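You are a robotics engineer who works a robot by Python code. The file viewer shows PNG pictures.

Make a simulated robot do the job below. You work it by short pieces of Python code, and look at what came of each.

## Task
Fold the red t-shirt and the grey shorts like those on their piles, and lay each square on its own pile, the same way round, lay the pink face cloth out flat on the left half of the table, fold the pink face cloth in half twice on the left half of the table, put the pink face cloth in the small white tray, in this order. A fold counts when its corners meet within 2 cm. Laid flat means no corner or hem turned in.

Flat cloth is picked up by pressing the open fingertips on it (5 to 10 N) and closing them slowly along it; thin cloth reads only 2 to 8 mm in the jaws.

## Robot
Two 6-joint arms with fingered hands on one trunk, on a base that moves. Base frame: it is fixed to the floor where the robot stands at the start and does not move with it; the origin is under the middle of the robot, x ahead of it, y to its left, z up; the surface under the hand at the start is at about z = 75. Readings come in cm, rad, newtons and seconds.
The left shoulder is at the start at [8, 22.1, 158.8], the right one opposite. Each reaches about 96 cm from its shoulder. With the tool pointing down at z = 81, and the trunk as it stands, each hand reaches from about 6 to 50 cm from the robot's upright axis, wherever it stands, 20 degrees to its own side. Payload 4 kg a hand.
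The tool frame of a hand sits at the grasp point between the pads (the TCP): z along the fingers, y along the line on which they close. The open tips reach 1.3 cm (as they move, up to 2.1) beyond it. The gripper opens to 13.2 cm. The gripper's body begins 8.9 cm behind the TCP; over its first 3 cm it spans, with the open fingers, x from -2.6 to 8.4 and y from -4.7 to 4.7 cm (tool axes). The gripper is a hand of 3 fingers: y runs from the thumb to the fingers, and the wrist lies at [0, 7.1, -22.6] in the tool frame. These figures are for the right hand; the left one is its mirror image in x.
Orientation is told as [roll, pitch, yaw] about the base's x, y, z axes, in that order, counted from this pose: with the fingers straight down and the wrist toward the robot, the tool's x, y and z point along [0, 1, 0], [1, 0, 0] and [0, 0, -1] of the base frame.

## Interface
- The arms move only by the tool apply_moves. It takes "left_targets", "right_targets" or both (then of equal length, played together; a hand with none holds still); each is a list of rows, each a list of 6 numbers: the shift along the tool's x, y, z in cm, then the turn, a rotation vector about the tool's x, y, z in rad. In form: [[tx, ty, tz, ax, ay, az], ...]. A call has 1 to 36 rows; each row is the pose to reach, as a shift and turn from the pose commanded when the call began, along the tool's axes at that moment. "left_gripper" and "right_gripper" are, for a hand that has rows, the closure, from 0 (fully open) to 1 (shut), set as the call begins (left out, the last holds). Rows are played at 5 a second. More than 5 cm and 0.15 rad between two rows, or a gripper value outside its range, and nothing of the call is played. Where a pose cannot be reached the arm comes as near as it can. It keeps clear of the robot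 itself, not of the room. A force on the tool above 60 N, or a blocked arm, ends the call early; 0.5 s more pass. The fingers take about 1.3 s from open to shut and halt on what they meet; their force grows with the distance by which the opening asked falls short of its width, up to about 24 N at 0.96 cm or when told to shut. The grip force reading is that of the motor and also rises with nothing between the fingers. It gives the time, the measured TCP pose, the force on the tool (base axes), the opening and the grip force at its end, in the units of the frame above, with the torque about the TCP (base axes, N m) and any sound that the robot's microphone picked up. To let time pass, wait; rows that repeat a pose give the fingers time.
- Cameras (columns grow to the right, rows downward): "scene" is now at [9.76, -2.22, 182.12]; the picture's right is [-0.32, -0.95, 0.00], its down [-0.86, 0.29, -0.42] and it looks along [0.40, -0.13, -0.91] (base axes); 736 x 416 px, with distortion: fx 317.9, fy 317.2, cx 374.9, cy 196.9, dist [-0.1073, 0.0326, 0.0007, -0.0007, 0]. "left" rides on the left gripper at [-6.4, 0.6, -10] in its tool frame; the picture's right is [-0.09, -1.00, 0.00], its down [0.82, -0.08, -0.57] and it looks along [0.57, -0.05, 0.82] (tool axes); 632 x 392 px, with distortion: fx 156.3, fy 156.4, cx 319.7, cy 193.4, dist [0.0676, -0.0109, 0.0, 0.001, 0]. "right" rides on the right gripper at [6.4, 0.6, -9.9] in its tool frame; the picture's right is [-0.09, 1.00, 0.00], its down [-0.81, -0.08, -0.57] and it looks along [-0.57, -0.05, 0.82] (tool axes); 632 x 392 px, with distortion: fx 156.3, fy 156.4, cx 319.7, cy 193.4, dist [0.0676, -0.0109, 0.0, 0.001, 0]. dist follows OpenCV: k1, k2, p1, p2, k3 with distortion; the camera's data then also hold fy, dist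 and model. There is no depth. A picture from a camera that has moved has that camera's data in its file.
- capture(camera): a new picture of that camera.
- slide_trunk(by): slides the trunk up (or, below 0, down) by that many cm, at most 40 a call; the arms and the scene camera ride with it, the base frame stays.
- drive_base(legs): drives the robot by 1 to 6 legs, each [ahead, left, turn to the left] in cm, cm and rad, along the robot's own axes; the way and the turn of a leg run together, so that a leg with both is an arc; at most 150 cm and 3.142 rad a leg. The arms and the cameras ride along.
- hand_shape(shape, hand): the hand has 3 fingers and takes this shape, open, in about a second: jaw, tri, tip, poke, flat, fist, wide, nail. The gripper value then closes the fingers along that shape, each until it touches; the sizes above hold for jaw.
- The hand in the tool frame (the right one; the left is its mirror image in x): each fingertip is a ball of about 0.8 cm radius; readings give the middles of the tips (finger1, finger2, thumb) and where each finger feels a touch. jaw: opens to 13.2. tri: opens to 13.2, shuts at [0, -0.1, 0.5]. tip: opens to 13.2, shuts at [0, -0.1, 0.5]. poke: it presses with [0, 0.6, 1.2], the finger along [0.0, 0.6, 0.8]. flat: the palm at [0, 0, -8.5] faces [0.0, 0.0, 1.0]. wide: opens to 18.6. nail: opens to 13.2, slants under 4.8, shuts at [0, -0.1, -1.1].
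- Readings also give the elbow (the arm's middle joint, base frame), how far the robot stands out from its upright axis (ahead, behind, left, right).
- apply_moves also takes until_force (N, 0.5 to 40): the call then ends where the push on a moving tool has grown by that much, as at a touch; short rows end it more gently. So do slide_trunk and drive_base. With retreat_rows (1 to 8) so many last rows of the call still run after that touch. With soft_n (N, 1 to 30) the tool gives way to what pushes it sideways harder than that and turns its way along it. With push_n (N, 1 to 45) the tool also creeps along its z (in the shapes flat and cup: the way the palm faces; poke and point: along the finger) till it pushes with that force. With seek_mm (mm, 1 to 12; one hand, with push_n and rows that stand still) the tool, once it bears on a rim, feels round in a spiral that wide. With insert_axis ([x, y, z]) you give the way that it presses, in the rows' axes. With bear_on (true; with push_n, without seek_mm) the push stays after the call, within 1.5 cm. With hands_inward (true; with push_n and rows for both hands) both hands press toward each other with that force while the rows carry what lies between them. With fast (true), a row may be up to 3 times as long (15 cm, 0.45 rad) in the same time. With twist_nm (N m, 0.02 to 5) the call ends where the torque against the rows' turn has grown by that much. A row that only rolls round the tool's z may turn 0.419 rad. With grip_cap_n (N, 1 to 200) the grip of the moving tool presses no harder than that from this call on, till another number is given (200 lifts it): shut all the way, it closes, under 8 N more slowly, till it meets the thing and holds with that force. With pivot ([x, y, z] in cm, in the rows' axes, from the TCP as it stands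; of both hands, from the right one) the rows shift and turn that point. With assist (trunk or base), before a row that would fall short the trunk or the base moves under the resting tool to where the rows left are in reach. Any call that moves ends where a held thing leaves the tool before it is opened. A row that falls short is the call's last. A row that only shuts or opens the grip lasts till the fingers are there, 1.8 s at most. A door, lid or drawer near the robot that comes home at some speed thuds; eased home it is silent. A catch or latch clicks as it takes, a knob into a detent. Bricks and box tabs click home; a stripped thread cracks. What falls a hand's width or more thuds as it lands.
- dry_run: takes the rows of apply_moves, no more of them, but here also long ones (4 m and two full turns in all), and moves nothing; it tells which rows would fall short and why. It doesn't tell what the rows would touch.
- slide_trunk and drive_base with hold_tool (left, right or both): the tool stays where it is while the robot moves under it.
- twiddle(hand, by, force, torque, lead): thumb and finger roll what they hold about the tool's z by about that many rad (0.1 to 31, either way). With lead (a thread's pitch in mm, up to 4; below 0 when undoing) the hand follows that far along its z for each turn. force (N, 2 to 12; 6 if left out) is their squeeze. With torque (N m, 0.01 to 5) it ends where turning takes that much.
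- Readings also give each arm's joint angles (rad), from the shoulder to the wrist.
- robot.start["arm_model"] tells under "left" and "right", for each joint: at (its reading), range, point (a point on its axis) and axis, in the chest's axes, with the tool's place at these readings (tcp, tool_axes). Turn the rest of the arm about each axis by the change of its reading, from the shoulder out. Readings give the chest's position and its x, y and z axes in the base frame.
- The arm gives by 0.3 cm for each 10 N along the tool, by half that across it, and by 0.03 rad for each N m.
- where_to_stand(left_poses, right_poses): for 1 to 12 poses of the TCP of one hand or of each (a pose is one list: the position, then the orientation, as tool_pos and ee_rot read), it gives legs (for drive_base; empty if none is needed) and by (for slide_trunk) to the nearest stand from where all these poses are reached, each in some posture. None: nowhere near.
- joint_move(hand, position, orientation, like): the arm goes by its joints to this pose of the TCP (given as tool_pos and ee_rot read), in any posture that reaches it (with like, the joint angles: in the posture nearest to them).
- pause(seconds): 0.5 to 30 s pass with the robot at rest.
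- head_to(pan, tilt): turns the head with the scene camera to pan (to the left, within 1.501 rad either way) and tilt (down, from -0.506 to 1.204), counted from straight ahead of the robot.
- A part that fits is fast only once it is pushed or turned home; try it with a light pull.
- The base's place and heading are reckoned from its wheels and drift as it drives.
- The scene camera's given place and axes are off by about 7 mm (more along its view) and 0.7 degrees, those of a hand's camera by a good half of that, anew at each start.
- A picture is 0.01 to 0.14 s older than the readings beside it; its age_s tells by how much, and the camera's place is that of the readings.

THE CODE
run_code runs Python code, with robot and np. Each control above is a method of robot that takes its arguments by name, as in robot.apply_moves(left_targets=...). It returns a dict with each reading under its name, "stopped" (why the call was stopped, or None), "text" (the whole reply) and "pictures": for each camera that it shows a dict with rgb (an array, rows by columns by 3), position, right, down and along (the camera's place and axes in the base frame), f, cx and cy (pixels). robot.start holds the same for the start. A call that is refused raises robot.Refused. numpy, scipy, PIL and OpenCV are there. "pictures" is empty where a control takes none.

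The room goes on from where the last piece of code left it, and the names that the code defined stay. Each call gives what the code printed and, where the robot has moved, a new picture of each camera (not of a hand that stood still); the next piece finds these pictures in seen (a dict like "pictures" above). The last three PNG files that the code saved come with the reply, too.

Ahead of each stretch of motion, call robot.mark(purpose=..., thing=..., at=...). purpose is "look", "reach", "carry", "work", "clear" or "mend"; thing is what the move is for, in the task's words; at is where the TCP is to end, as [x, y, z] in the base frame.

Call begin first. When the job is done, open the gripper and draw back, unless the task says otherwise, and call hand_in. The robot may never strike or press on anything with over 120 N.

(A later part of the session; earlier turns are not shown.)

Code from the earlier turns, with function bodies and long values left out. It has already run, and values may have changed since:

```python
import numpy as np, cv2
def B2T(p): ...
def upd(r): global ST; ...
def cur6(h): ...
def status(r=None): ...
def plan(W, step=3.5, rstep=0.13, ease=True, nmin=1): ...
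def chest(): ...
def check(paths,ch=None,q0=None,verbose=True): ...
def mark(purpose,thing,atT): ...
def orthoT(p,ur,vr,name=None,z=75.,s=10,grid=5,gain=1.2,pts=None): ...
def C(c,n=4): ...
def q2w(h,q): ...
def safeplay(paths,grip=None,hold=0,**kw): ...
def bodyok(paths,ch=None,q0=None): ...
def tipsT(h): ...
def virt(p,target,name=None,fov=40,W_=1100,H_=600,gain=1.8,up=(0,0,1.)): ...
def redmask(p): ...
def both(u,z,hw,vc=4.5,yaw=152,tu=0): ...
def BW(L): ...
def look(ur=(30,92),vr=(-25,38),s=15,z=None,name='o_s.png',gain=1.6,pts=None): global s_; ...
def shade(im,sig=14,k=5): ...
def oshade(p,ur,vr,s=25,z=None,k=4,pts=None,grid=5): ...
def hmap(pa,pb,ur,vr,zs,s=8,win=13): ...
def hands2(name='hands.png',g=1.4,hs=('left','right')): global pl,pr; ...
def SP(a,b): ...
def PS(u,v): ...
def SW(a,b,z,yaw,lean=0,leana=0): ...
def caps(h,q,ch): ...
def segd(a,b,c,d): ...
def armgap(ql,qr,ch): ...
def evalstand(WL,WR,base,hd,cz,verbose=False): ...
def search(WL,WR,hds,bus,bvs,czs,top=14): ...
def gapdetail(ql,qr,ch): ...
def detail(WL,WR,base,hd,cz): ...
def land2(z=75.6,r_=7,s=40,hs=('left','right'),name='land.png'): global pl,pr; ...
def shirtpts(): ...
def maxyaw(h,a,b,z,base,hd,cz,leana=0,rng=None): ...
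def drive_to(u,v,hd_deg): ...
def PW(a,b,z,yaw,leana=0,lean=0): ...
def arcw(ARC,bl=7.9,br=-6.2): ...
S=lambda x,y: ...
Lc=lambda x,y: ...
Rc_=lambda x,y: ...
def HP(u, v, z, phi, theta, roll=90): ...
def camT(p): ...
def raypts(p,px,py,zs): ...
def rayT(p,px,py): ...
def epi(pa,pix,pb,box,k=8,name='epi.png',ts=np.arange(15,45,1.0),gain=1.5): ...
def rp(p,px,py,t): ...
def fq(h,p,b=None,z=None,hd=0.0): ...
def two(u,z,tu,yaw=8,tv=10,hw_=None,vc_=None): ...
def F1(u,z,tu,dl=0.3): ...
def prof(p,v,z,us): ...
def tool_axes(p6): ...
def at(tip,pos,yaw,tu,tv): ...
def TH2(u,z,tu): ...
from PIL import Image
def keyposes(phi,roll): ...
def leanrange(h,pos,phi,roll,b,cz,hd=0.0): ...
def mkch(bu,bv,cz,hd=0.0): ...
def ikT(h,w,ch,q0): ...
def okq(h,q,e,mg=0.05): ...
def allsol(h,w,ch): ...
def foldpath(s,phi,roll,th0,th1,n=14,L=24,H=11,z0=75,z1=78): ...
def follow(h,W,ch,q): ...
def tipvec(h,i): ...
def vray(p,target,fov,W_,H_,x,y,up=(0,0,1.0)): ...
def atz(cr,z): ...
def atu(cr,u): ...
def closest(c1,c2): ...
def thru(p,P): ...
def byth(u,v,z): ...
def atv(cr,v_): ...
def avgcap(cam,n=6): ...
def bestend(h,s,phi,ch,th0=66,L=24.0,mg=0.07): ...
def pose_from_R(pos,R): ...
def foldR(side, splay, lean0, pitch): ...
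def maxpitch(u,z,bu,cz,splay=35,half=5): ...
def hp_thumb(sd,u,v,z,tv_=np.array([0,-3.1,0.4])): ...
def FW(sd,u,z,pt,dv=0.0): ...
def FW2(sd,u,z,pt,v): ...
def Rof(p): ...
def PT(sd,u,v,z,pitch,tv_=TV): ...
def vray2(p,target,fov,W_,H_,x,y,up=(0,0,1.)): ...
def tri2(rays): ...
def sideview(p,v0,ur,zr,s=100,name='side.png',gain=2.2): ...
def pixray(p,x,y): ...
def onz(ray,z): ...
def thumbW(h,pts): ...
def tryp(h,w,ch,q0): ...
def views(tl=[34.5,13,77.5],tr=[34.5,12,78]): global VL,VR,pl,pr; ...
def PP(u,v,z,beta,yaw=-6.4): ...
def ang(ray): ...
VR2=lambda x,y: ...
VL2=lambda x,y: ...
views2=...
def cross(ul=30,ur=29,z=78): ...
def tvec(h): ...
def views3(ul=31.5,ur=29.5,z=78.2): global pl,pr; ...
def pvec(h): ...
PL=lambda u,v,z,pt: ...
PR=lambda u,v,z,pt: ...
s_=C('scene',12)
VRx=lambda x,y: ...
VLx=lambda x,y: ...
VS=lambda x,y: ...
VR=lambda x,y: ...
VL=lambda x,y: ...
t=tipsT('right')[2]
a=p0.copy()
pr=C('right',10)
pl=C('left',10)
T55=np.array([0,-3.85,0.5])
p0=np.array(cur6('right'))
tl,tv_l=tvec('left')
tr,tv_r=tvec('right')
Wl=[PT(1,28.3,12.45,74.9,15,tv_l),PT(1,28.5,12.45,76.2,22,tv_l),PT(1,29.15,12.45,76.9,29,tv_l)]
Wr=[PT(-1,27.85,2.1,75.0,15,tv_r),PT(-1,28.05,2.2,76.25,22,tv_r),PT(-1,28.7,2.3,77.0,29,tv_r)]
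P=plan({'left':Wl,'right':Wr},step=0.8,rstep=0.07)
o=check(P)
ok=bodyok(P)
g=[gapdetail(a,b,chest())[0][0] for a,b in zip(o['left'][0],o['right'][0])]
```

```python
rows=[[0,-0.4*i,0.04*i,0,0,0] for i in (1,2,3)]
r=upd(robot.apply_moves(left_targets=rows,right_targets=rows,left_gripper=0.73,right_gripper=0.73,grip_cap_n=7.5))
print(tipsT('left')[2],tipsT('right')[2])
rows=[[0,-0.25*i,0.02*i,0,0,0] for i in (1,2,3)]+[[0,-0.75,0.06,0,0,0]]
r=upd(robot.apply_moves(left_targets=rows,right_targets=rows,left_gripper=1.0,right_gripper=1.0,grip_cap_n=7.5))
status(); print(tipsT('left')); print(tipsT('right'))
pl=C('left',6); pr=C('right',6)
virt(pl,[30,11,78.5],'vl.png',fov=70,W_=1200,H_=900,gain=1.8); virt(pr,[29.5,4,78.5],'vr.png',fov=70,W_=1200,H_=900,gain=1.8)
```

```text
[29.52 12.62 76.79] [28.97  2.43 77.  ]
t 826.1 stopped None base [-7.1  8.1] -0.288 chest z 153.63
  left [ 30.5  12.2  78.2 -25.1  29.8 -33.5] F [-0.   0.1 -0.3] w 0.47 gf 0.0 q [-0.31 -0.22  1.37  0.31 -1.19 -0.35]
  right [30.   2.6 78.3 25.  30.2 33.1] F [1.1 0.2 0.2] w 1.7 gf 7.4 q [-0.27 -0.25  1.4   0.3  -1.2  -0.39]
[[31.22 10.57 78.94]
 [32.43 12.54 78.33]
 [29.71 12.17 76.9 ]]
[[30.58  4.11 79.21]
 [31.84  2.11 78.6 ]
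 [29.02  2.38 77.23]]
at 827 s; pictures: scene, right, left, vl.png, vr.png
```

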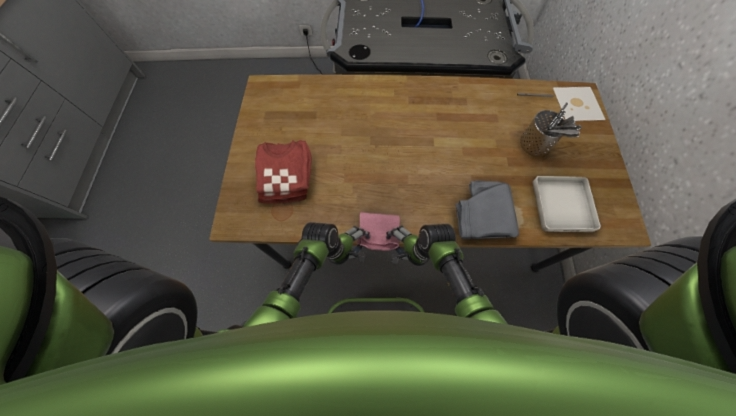

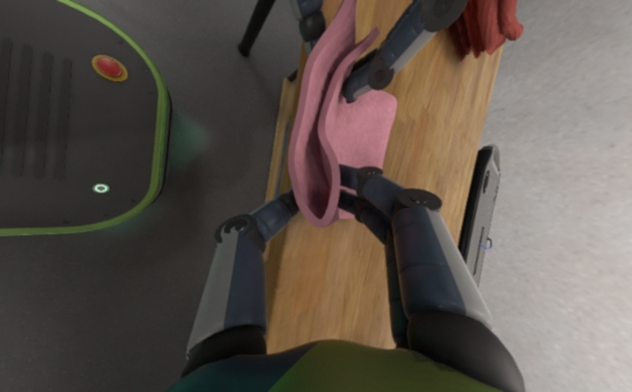

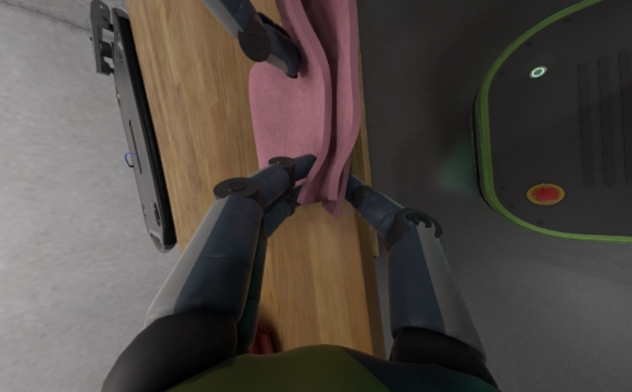

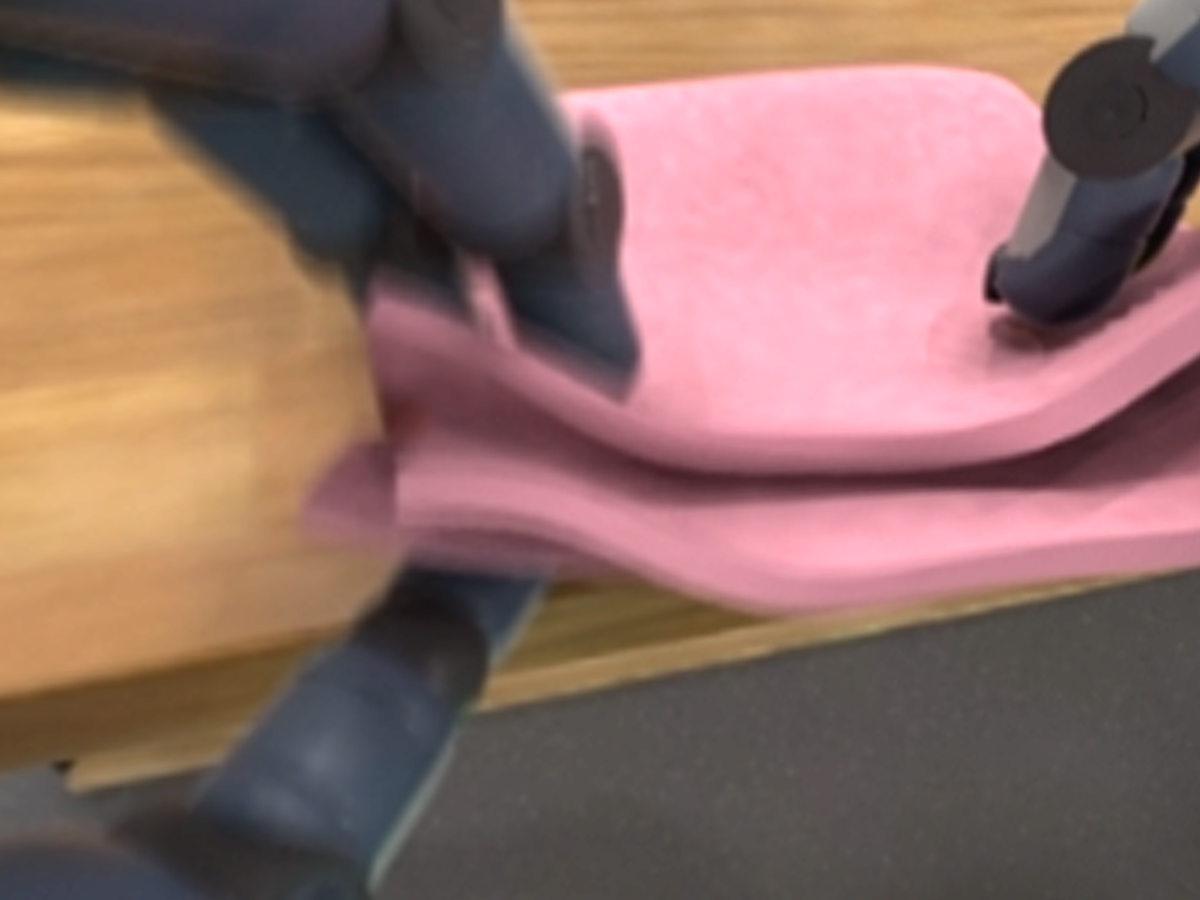

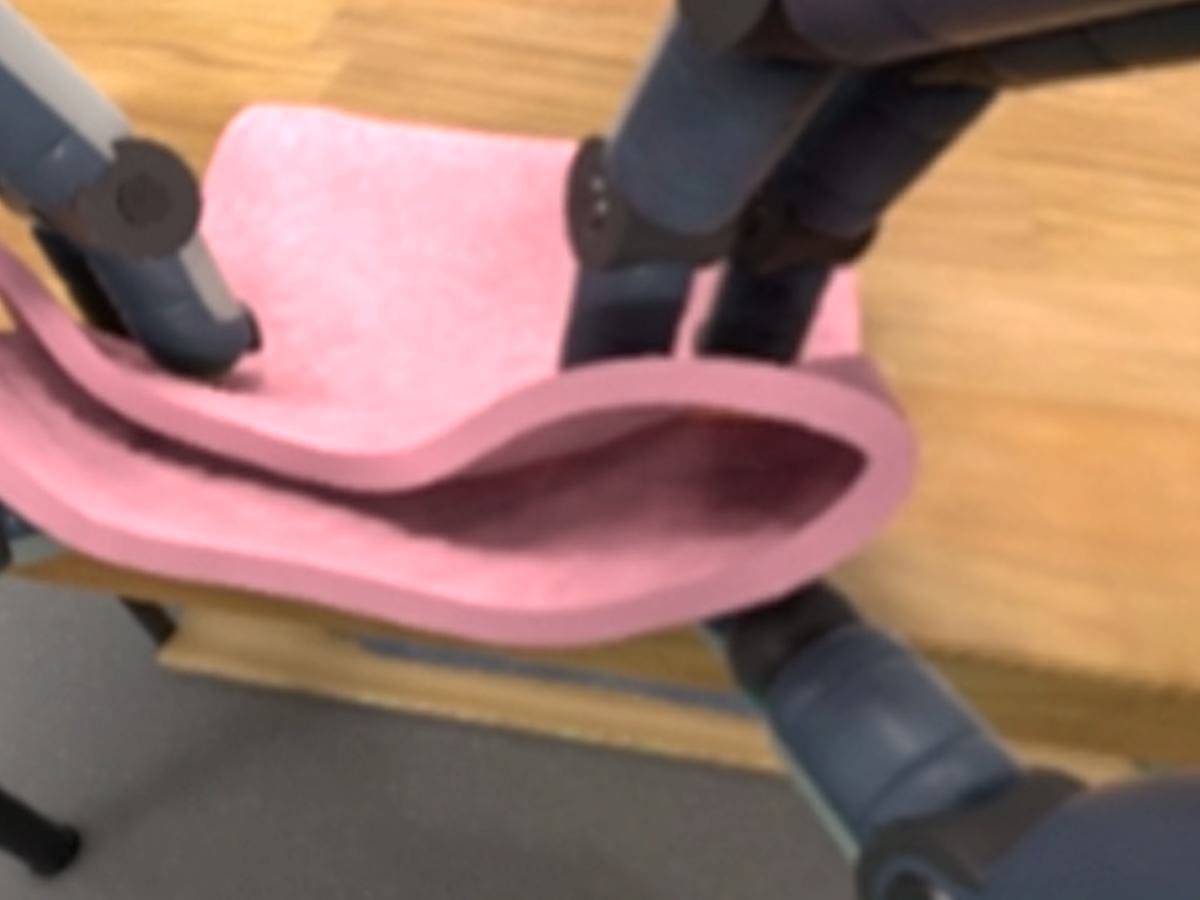

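```python
r=upd(robot.pause(seconds=0.5)); status(); print(tipsT('left')); print(tipsT('right'))
print([l for l in r['text'].split('\n') if 'touch' in l or 'finger' in l])
pl=C('left',6); pr=C('right',6)
virt(pl,[30,11.5,78.5],'vl.png',fov=60,W_=1200,H_=900,gain=1.9); virt(pr,[30,10,78.5],'vr.png',fov=60,W_=1200,H_=900,gain=1.8)
```

```text
t 827.1 stopped None base [-7.1  8.1] -0.288 chest z 153.63
  left [ 30.5  12.2  78.2 -25.1  29.8 -33.7] F [ 1.  -0.9 -0.5] w 0.43 gf 7.5 q [-0.31 -0.22  1.37  0.31 -1.19 -0.35]
  right [30.   2.6 78.3 25.  30.2 33.1] F [ 0.6  0.8 -0.8] w 1.36 gf 7.2 q [-0.27 -0.25  1.4   0.3  -1.2  -0.39]
[[30.67 10.66 78.58]
 [31.84 12.65 77.91]
 [29.5  12.39 76.74]]
[[30.56  4.08 79.15]
 [31.92  2.16 78.59]
 [29.2   2.45 77.22]]
['left_fingertips: [[-1.26, 0.7, 0.61], [1.14, 0.68, 0.58], [0.09, -1.73, 0.45]]', 'right_fingertips: [[1.2, 1.28, 0.41], [-1.21, 1.47, 0.45], [0.01, -1.33, 0.28]]']
at 827 s; pictures: scene, vl.png, vr.png
```

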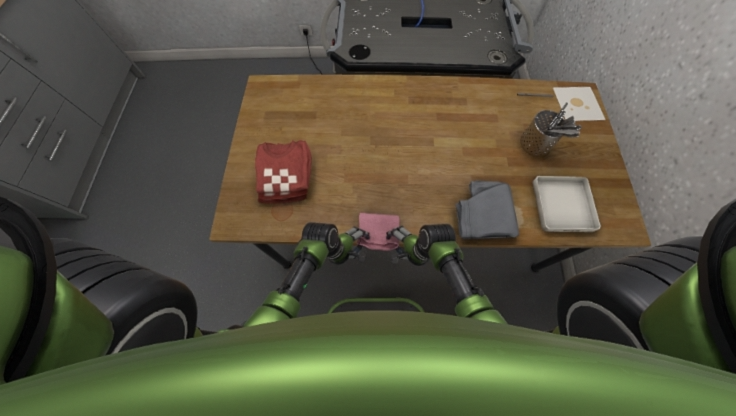

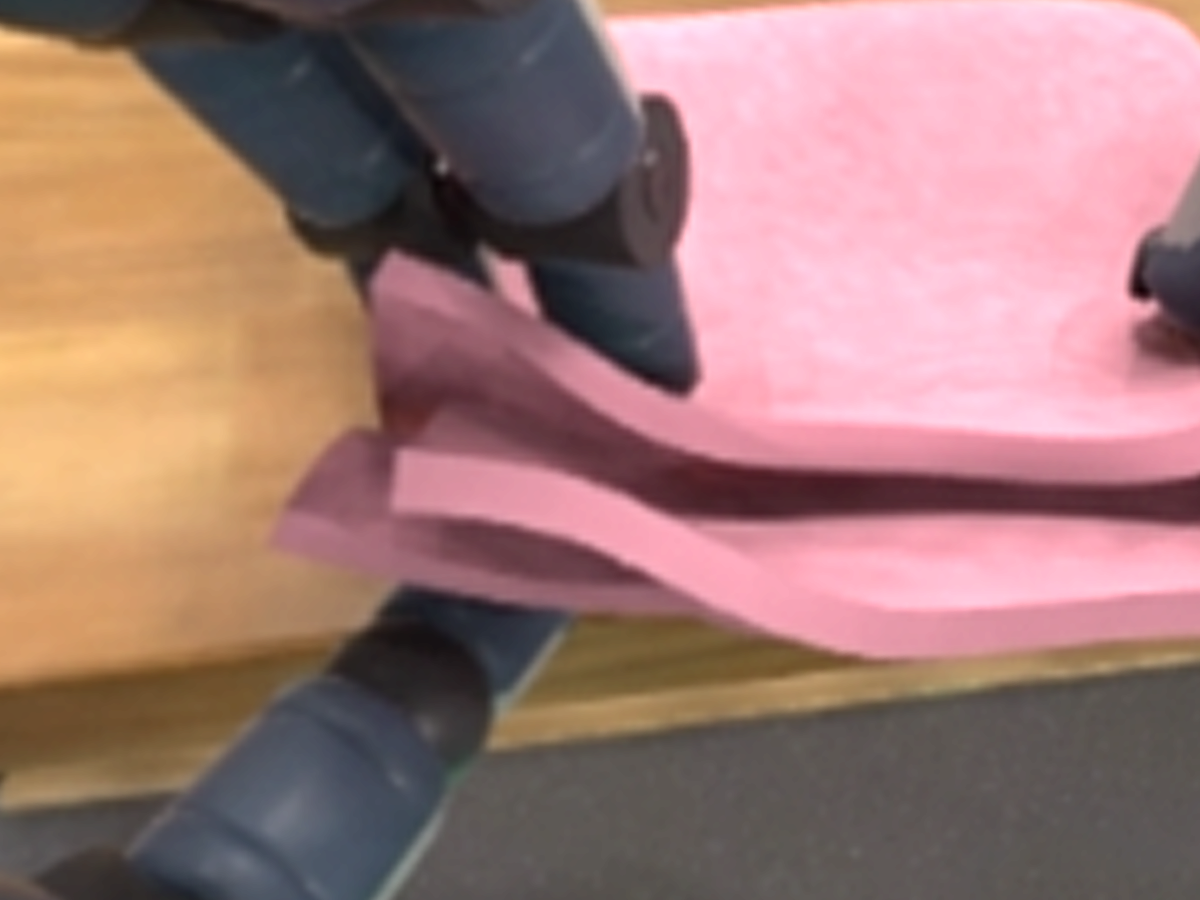

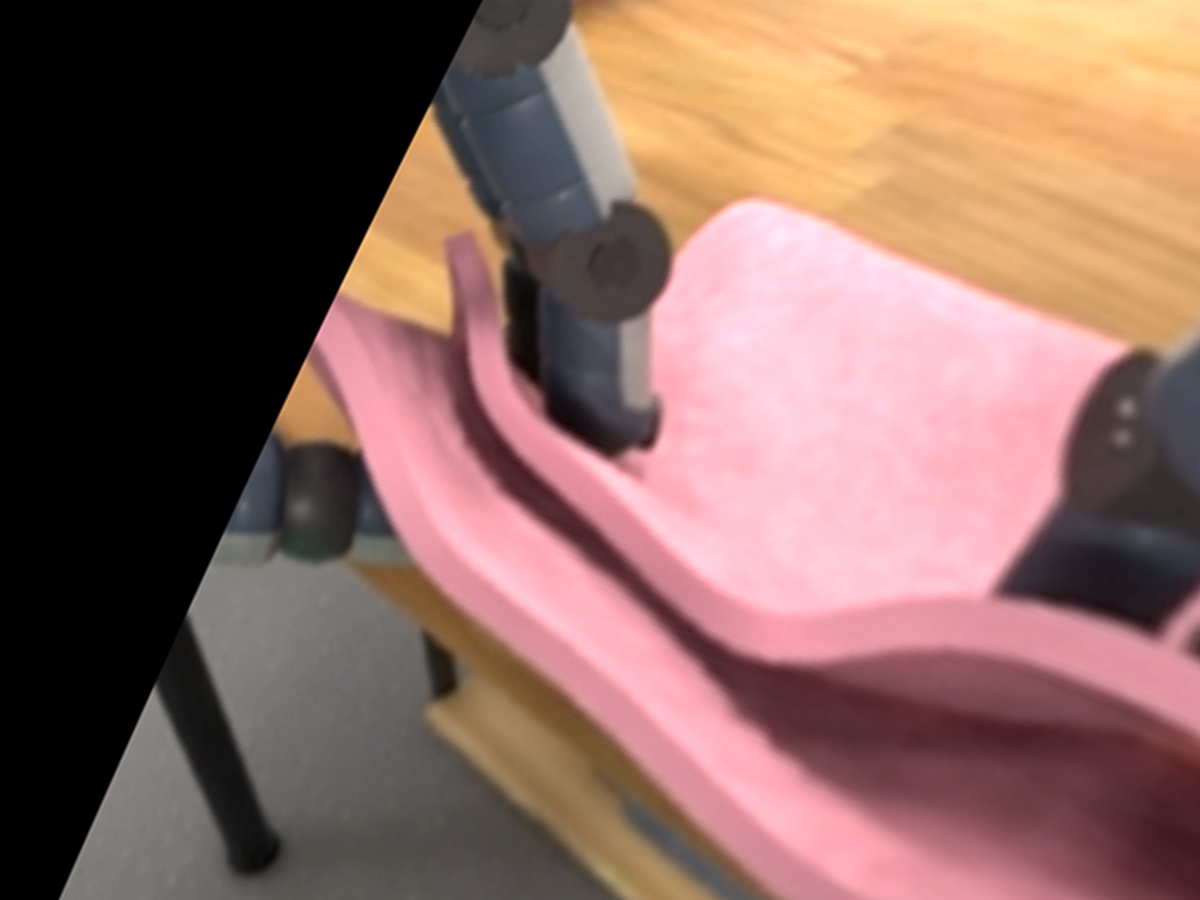

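```python
def pvec(h):
    t=tipsT(h); m=(t[0]+t[1])/4+t[2]/2; p=np.array(cur6(h)); return m,(m-p[:3])@Rof(p)
ml,pv_l=pvec('left'); mr,pv_r=pvec('right'); print(ml,mr)
def pair(u,z,pt,vc=None,du=0.0):
    vc=(ml[1]+mr[1])/2 if vc is None else vc; hw=(ml[1]-mr[1])/2
    return PT(1,u+0.1+du,vc+hw,z-0.2,pt,pv_l),PT(-1,u-0.1-du,vc-hw,z+0.2,pt,pv_r)
def go(ws,step=1.5,rstep=0.09,**kw):
    Wl=[w[0] for w in ws]; Wr=[w[1] for w in ws]
    P=plan({'left':Wl,'right':Wr},step=step,rstep=rstep)
    o=check(P,verbose=False); ok=bodyok(P); g=[gapdetail(a,b,chest())[0][0] for a,b in zip(o['left'][0],o['right'][0])]
    print(ok,min(g),max(o['left'][1].max(),o['right'][1].max()))
    assert ok and min(g)>=3.2
    return safeplay(P,**kw)
ims=[]
def snap():
    global s_,pl,pr
    s_=C('scene',6); pl=C('left',4); pr=C('right',4)
    return np.vstack([virt(s_,[36,7,77],None,fov=12,W_=460,H_=460,gain=1.3,up=(1,0,0)),virt(pr,[36,8,79],None,fov=75,W_=460,H_=460,gain=1.7)])
ims.append(snap())
mark('carry','pink face cloth',pair(38.5,94.5,45)[0][:3])
go([pair(30.9,79.6,32),pair(32.4,82,36)]); ims.append(snap())
go([pair(34.2,84.2,40),pair(36.4,86.2,44)]); ims.append(snap())
status()
Image.fromarray(np.hstack(ims)).save('lift.png')
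```

```text
[30.38 12.02 77.49] [30.22  2.78 78.04]
Traceback (most recent call last):
  File "code368", line 22, in <module>
    go([pair(30.9,79.6,32),pair(32.4,82,36)]); ims.append(snap())
    ~~^^^^^^^^^^^^^^^^^^^^^^^^^^^^^^^^^^^^^^^
  File "code368", line 12, in go
    print(ok,min(g),max(o['left'][1].max(),o['right'][1].max()))
                        ^^^^^^^^^^^^^^^^
AttributeError: 'float' object has no attribute 'max'
at 827 s; pictures: none, as the robot has not moved
```

```python
def go(ws,step=1.5,rstep=0.09,**kw):
    Wl=[w[0] for w in ws]; Wr=[w[1] for w in ws]
    P=plan({'left':Wl,'right':Wr},step=step,rstep=rstep)
    o=check(P,verbose=False); ok=bodyok(P); g=[gapdetail(a,b,chest())[0][0] for a,b in zip(o['left'][0],o['right'][0])]
    print(ok,min(g),round(max(o['left'][1],o['right'][1]),2))
    assert ok and min(g)>=3.2
    return safeplay(P,**kw)
go([pair(30.9,79.6,32),pair(32.4,82,36)]); ims.append(snap())
go([pair(34.2,84.2,40),pair(36.4,86.2,44)]); ims.append(snap())
status()
Image.fromarray(np.hstack(ims)).save('lift.png')
```

```text
True 4.0 0.02
True 4.0 0.01
t 831.0 stopped None base [-7.1  8.1] -0.288 chest z 153.6
  left [ 36.7  12.3  87.  -21.   16.4 -32.4] F [0.2 0.5 0.1] w 0.44 gf 7.3 q [-0.22 -0.03  1.48  0.34 -1.75 -0.29]
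  right [36.   2.8 86.5 20.6 16.5 32.3] F [-0.7  1.3 -0.9] w 1.26 gf 7.4 q [-0.18 -0.05  1.5   0.33 -1.76 -0.32]
at 831 s; pictures: scene, right, left, lift.png
```

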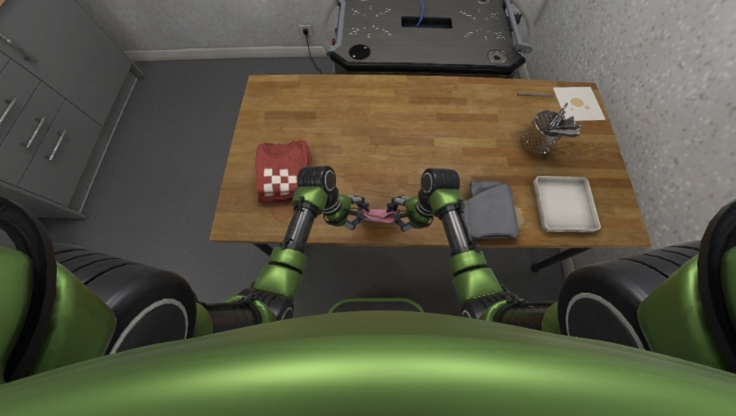

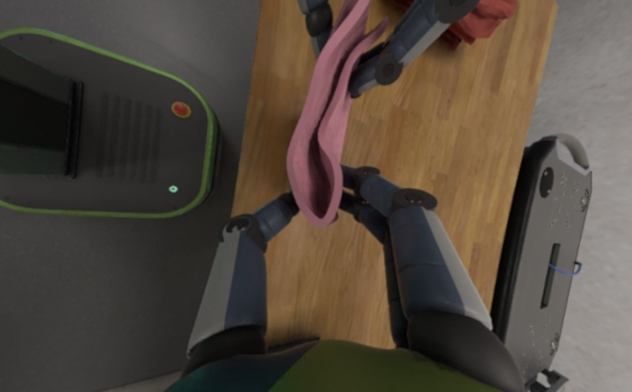

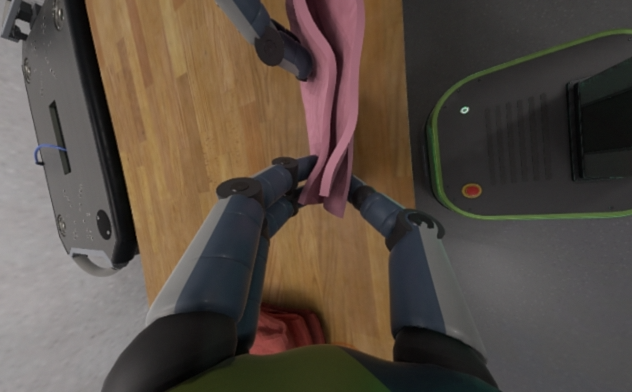

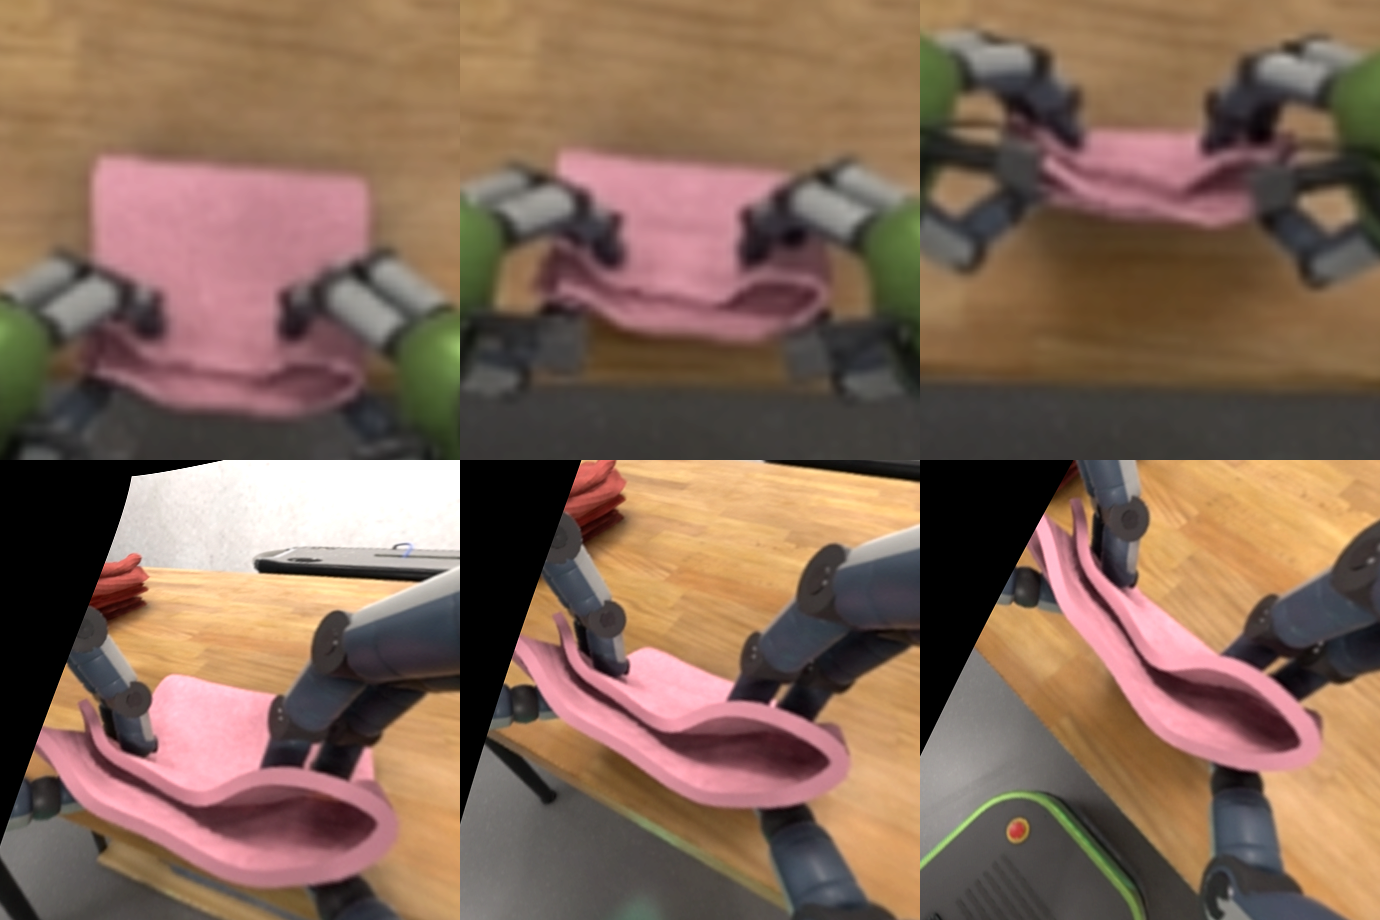

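```python
mark('carry','pink face cloth',[47.5,-54.7,93.5])
r=go([pair(39,90,43),pair(47.5,93.5,41)],step=2.2)
print([l for l in r['text'].split('\n') if 'stands' in l or 'elbow' in l])
r=drive_to(-7.1,-58.4,-0.5)
status(); print([l for l in r['text'].split('\n') if 'stands' in l or 'elbow' in l])
print(pvec('left')[0],pvec('right')[0])
s_=C('scene',10); pl=C('left',6); pr=C('right',6)
orthoT(s_,(26,62),(-78,-42),'tray79.png',z=79.0,s=26,grid=2,gain=1.2)
orthoT(pl,(26,62),(-78,-42),'trayL.png',z=79.0,s=26,grid=2,gain=1.1)
orthoT(pr,(26,62),(-78,-42),'trayR.png',z=79.0,s=26,grid=2,gain=1.1)
```

```text
True 4.1 0.02
['left_elbow: [20.17, 23.82, 117.71]', 'right_elbow: [7.6, -15.45, 117.57]', 'stands out: [59.1, 29.0, 30.4, 30.1]']
leg [ -0.45 -66.64  -0.01]
t 838.2 stopped None base [ -7.9 -58. ] -0.306 chest z 153.57
  left [ 47.1 -55.   93.9 -22.5  18.8 -33.1] F [ 0.   0.3 -0.6] w 0.44 gf 7.7 q [-0.17  0.22  1.39  0.33 -1.86 -0.29]
  right [ 46.  -64.5  94.1  20.3  19.7  32.2] F [ 0.3 -0.1 -0.1] w 1.26 gf 7.7 q [-0.13  0.19  1.43  0.32 -1.89 -0.32]
['left_elbow: [0.81, -40.23, 117.7]', 'right_elbow: [-12.16, -78.72, 117.67]', 'stands out: [59.1, 29.0, 30.6, 29.9]']
[ 46.85 -55.11  93.22] [ 46.11 -64.3   93.78]
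at 838 s; pictures: scene, right, left, tray79.png, trayL.png, trayR.png
```

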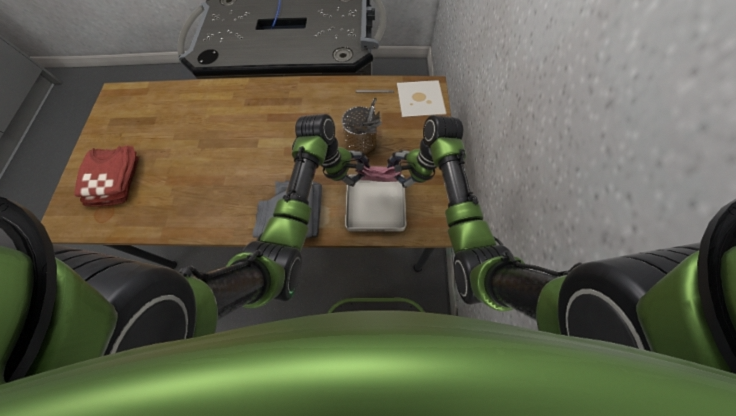

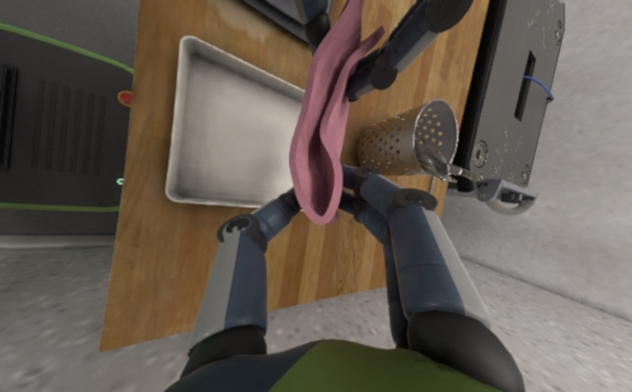

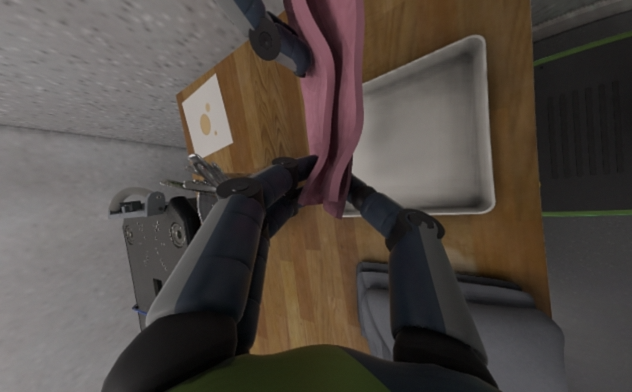

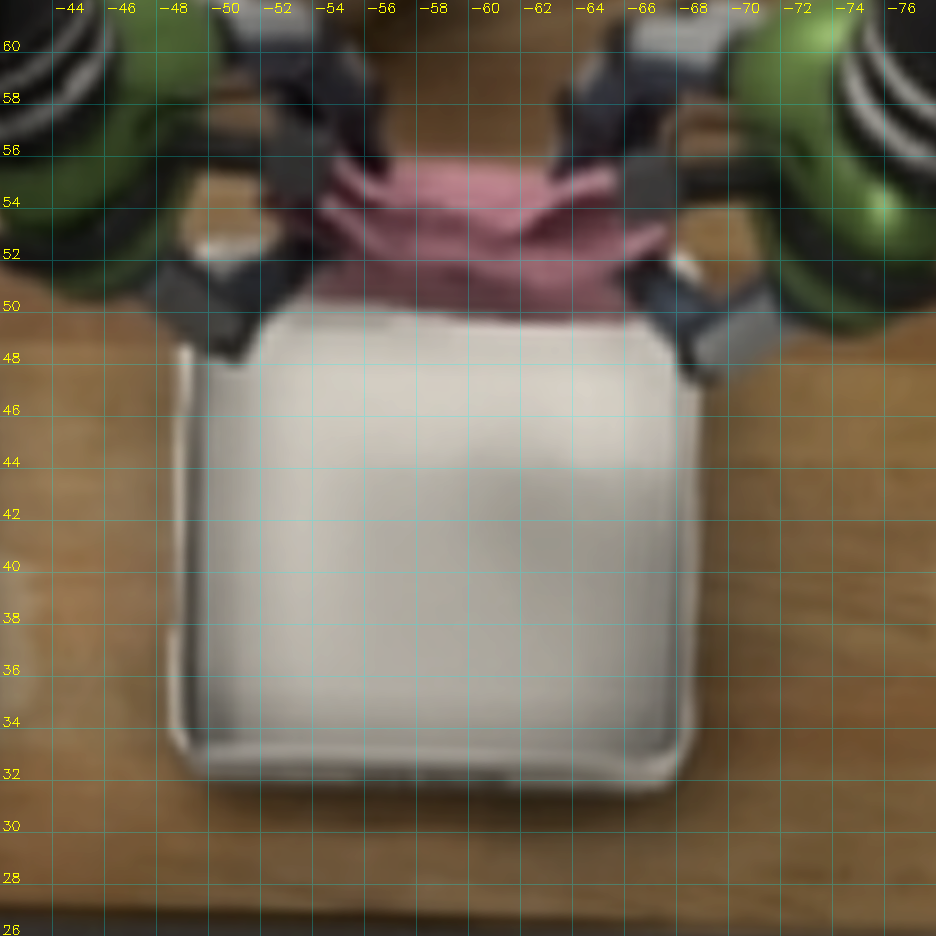

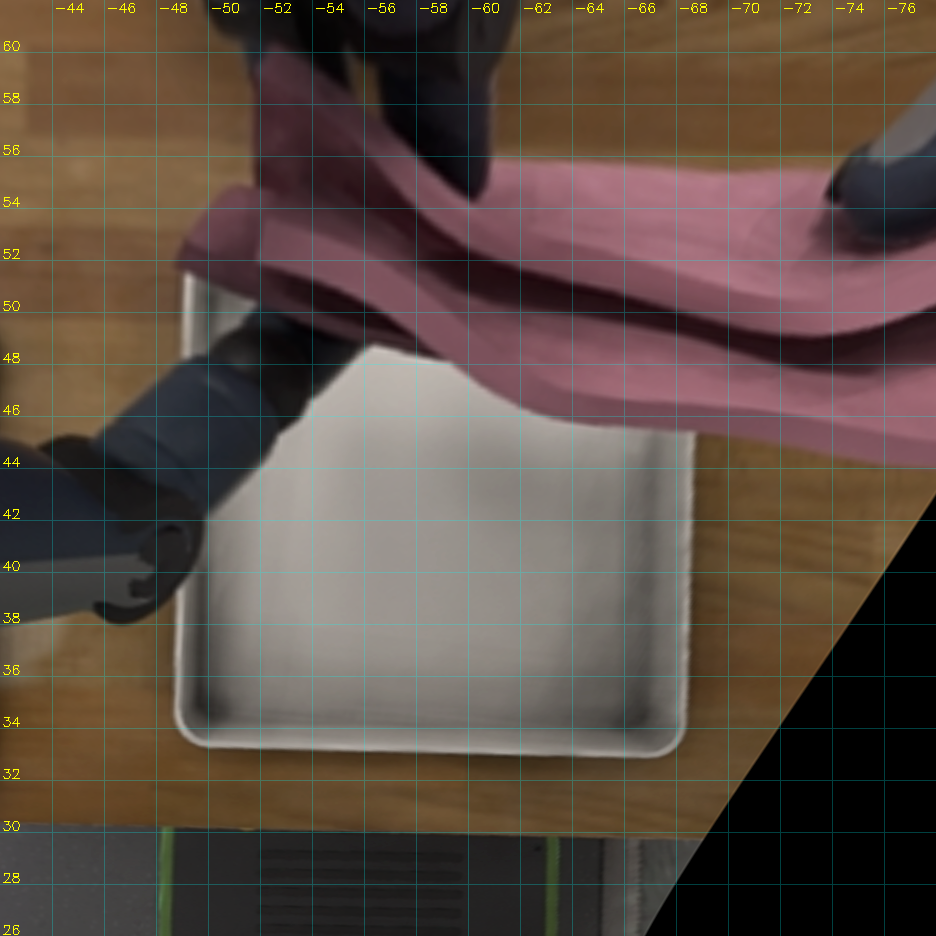

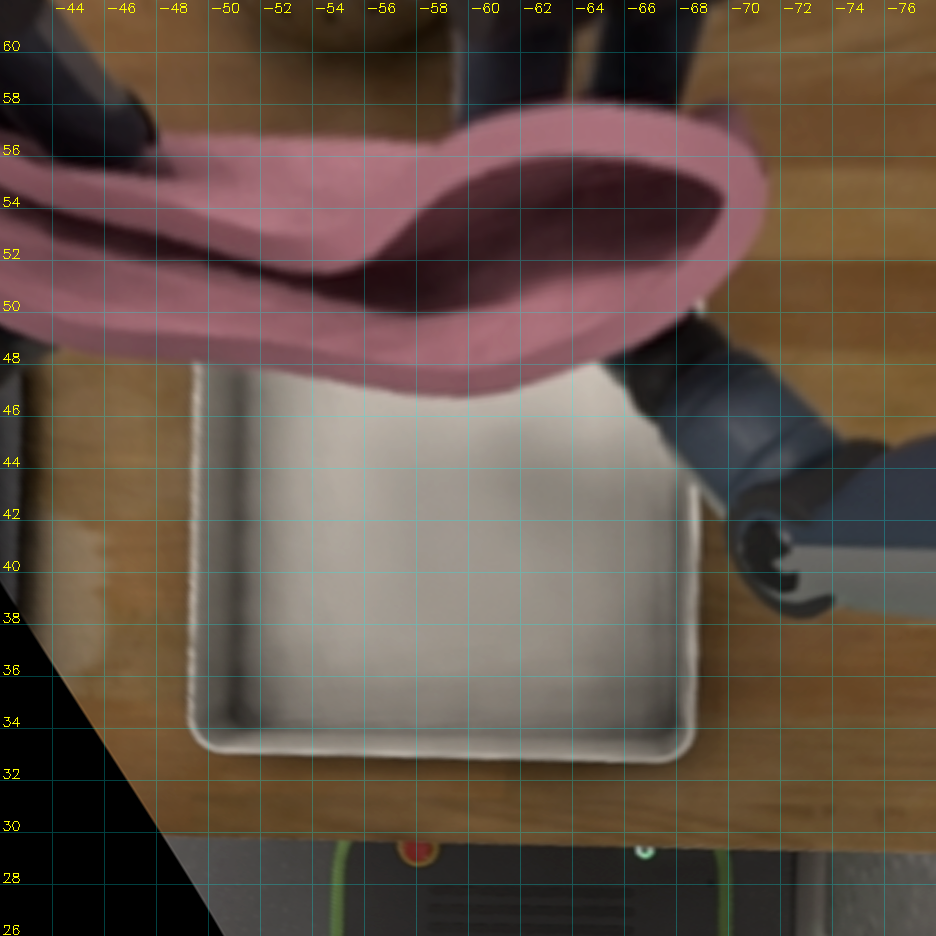

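```python
ml,pv_l=pvec('left'); mr,pv_r=pvec('right')
hw=4.62; 
def pair(u,z,pt,vc=-59.1,du=0.1,dz=0.2):
    return PT(1,u+du,vc+hw,z-dz,pt,pv_l),PT(-1,u-du,vc-hw,z+dz,pt,pv_r)
path=[(48.2,90.5,50),(48.3,86.7,53),(46.7,85.7,53),(44.5,84.2,52),(42.6,82.2,50),(41.3,80.3,47),(40.8,79.2,45)]
ws=[pair(*x) for x in path]
P=plan({'left':[w[0] for w in ws],'right':[w[1] for w in ws]},step=1.5)
o=check(P); print(bodyok(P),[gapdetail(a,b,chest())[0][0] for a,b in zip(o['left'][0],o['right'][0])])
def rimclear(w,ty=-1.5,open_=0.0):
    R=Rof(w); p=np.array(w[:3])
    tip=np.array([0,ty,0.4]); kn=np.array([0,-5.2-open_*0.5,-3.75]); base=np.array([0,-3.3,-9.0])
    pts=[(tip+(kn-tip)*t,0.9+0.15*t) for t in np.linspace(0,1,6)]+[(kn+np.array([x,0,0]),1.3) for x in (-0.6,0,0.6)]+[(kn+(base-kn)*t,1.35) for t in np.linspace(0.2,1,5)]
    best=9
    for q,rad in pts:
        X=p+R@q
        du_=min(abs(X[0]-33.15),abs(X[0]-52.5)); dv_=min(abs(X[1]+49.15),abs(X[1]+68.5))
        ins_u=33<X[0]<52.7; ins_v=-68.7<X[1]<-49
        if ins_u and ins_v: d=min(du_,dv_)
        else: d=np.hypot(0 if ins_u else du_,0 if ins_v else dv_)
        best=min(best,np.hypot(max(d-0.2,0),max(X[2]-79,0))-rad)
    return round(best,2)
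for x,w in zip(path,ws): print(x,rimclear(w[0]),rimclear(w[1]))
for z in (78.3,78.7):
    for pt in (45,50,55):
        w=pair(40.7,z,pt); print(z,pt,rimclear(w[0]),rimclear(w[1]))
```

```text
chk left n 14 err 0.01 margin [1.69 1.36 0.77 2.51 0.12 2.62] maxdq [0.01 0.06 0.13 0.01 0.06 0.02] |q5|min 1.52 elbow zmin 118 qend [-0.18  0.21  0.98  0.33 -1.52 -0.38]
 chk right n 14 err 0.01 margin [1.71 1.35 0.79 2.53 0.09 2.57] maxdq [0.   0.07 0.14 0.   0.06 0.02] |q5|min 1.54 elbow zmin 118 qend [-0.15  0.2   0.99  0.32 -1.54 -0.43]
True [4.1, 4.1, 4.1, 4.1, 4.1, 4.1, 4.1, 4.1, 4.1, 4.1, 4.1, 4.1, 4.1, 4.1, 4.1]
(48.2, 90.5, 50) 9 9
(48.3, 86.7, 53) 7.87 7.65
(46.7, 85.7, 53) 7.07 6.8
(44.5, 84.2, 52) 5.66 5.55
(42.6, 82.2, 50) 3.55 3.49
(41.3, 80.3, 47) 1.55 1.36
(40.8, 79.2, 45) 0.53 0.18
78.3 45 0.09 -0.45
78.3 50 0.25 -0.17
78.3 55 0.49 0.19
78.7 45 0.23 -0.22
78.7 50 0.48 0.15
78.7 55 0.77 0.55
at 838 s; pictures: none, as the robot has not moved
```

```python
def pair(u,z,pt,vc=-58.8,du=0.1,dz=0.2):
    return PT(1,u+du,vc+hw,z-dz,pt,pv_l),PT(-1,u-du,vc-hw,z+dz,pt,pv_r)
mark('carry','pink face cloth',pair(40.8,79.2,48)[0][:3])
r=go([pair(47.8,90.5,49),pair(48.1,87.6,52)],step=1.5); status(); print(pvec('left')[0],pvec('right')[0])
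s_=C('scene',10); pl=C('left',6); pr=C('right',6)
print(B2T(s_['position']))
orthoT(s_,(30,60),(-74,-44),'tray79.png',z=77.0,s=32,grid=1,gain=1.5)
orthoT(pl,(30,60),(-74,-44),'trayL.png',z=77.0,s=28,grid=2,gain=1.3)
```

```text
True 4.1 0.01
t 839.7 stopped None base [ -7.9 -58.1] -0.306 chest z 153.67
  left [ 48.5 -54.   87.8 -18.4   9.5 -32.1] F [-0.1 -1.8 -0.4] w 0.44 gf 7.9 q [-0.13  0.42  0.91  0.34 -1.78 -0.34]
  right [ 47.9 -63.7  88.1  18.5   9.6  32.1] F [-0.   2.3 -0.1] w 1.26 gf 7.1 q [-0.14  0.41  0.93  0.33 -1.8  -0.37]
[ 48.1  -54.16  87.21] [ 47.95 -63.5   87.82]
[  1.35 -58.03 178.15]
at 840 s; pictures: scene, right, left, tray79.png, trayL.png
```

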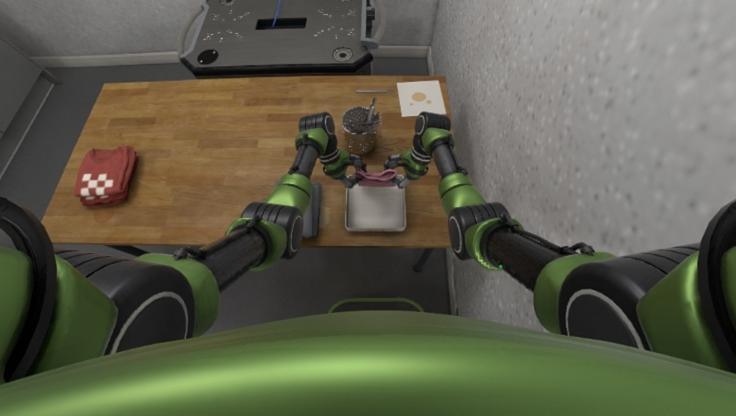

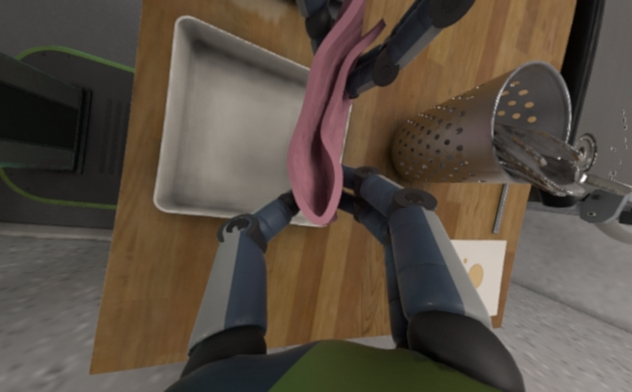

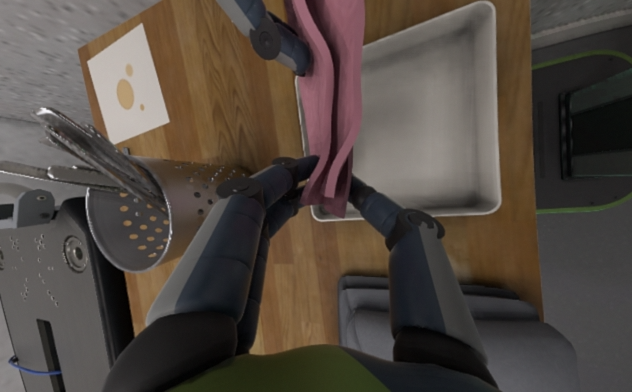

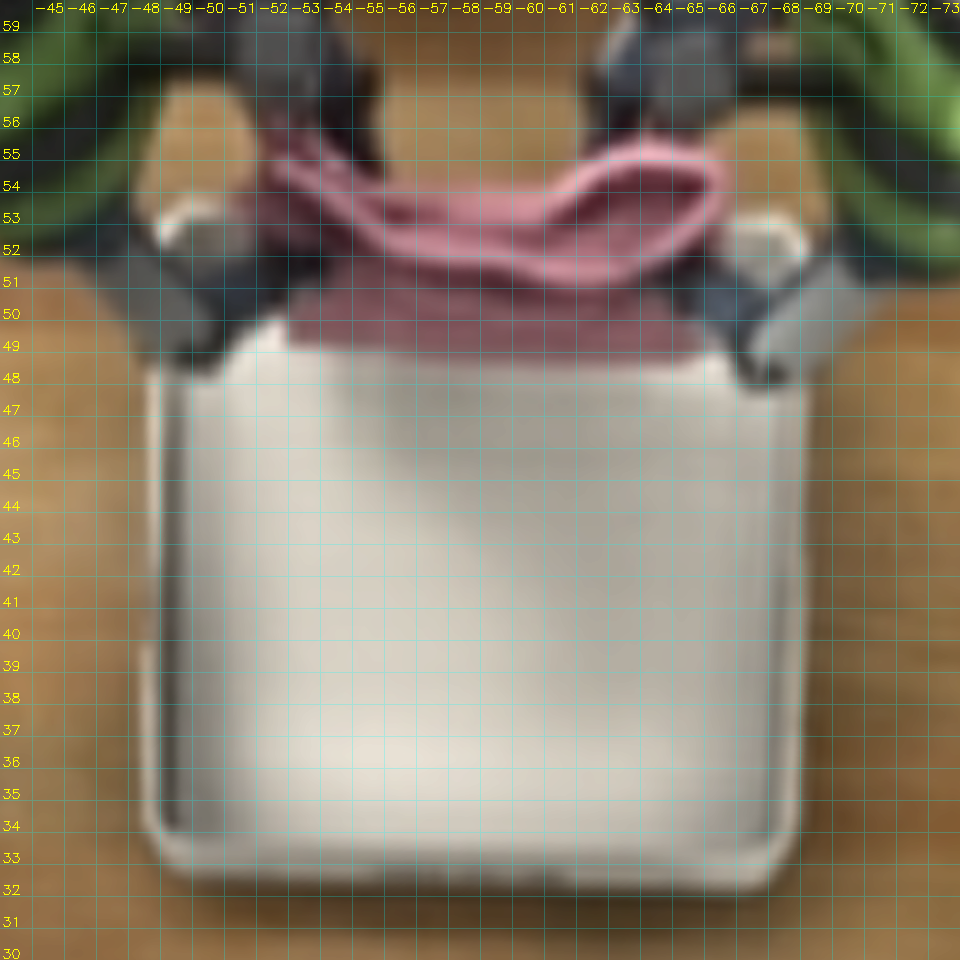

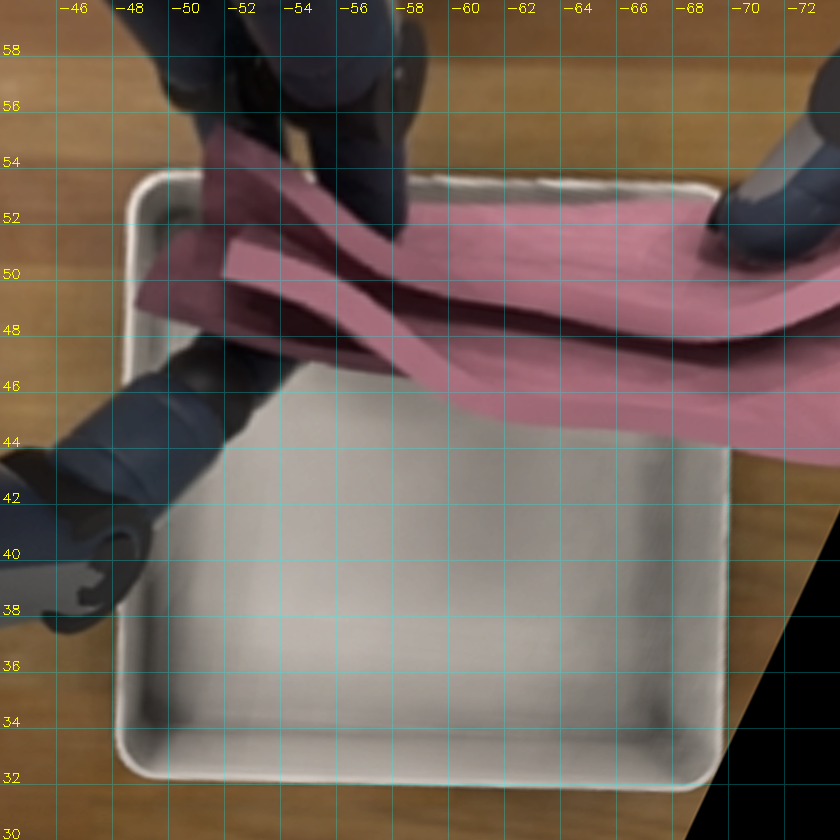

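```python
hw=4.54
r=go([pair(47.9,86.6,53,-58.75),pair(46.6,85.7,53,-58.7),pair(44.6,84.2,53,-58.7),pair(42.8,82.3,52,-58.7)],step=0.9); status(); print(pvec('left')[0],pvec('right')[0])
s_=C('scene',10); pl=C('left',6); pr=C('right',6)
orthoT(s_,(30,60),(-74,-44),'tray79.png',z=77.0,s=30,grid=1,gain=1.5)
orthoT(pl,(30,60),(-74,-44),'trayL.png',z=77.0,s=28,grid=2,gain=1.5)
orthoT(pr,(30,60),(-74,-44),'trayR.png',z=77.0,s=28,grid=2,gain=1.5)
```

```text
True 3.9 0.01
t 842.6 stopped None base [ -7.9 -58.1] -0.306 chest z 153.61
  left [ 43.3 -54.2  83.  -18.3   9.1 -32. ] F [-0.4  0.4  0. ] w 0.48 gf 7.7 q [-0.15  0.32  0.91  0.35 -1.69 -0.36]
  right [ 42.8 -63.4  82.8  18.1   9.6  32. ] F [ 0.4  0.6 -0.5] w 1.27 gf 7.7 q [-0.16  0.32  0.91  0.33 -1.69 -0.39]
[ 42.92 -54.34  82.36] [ 42.78 -63.17  82.51]
at 843 s; pictures: scene, right, left, tray79.png, trayL.png, trayR.png
```

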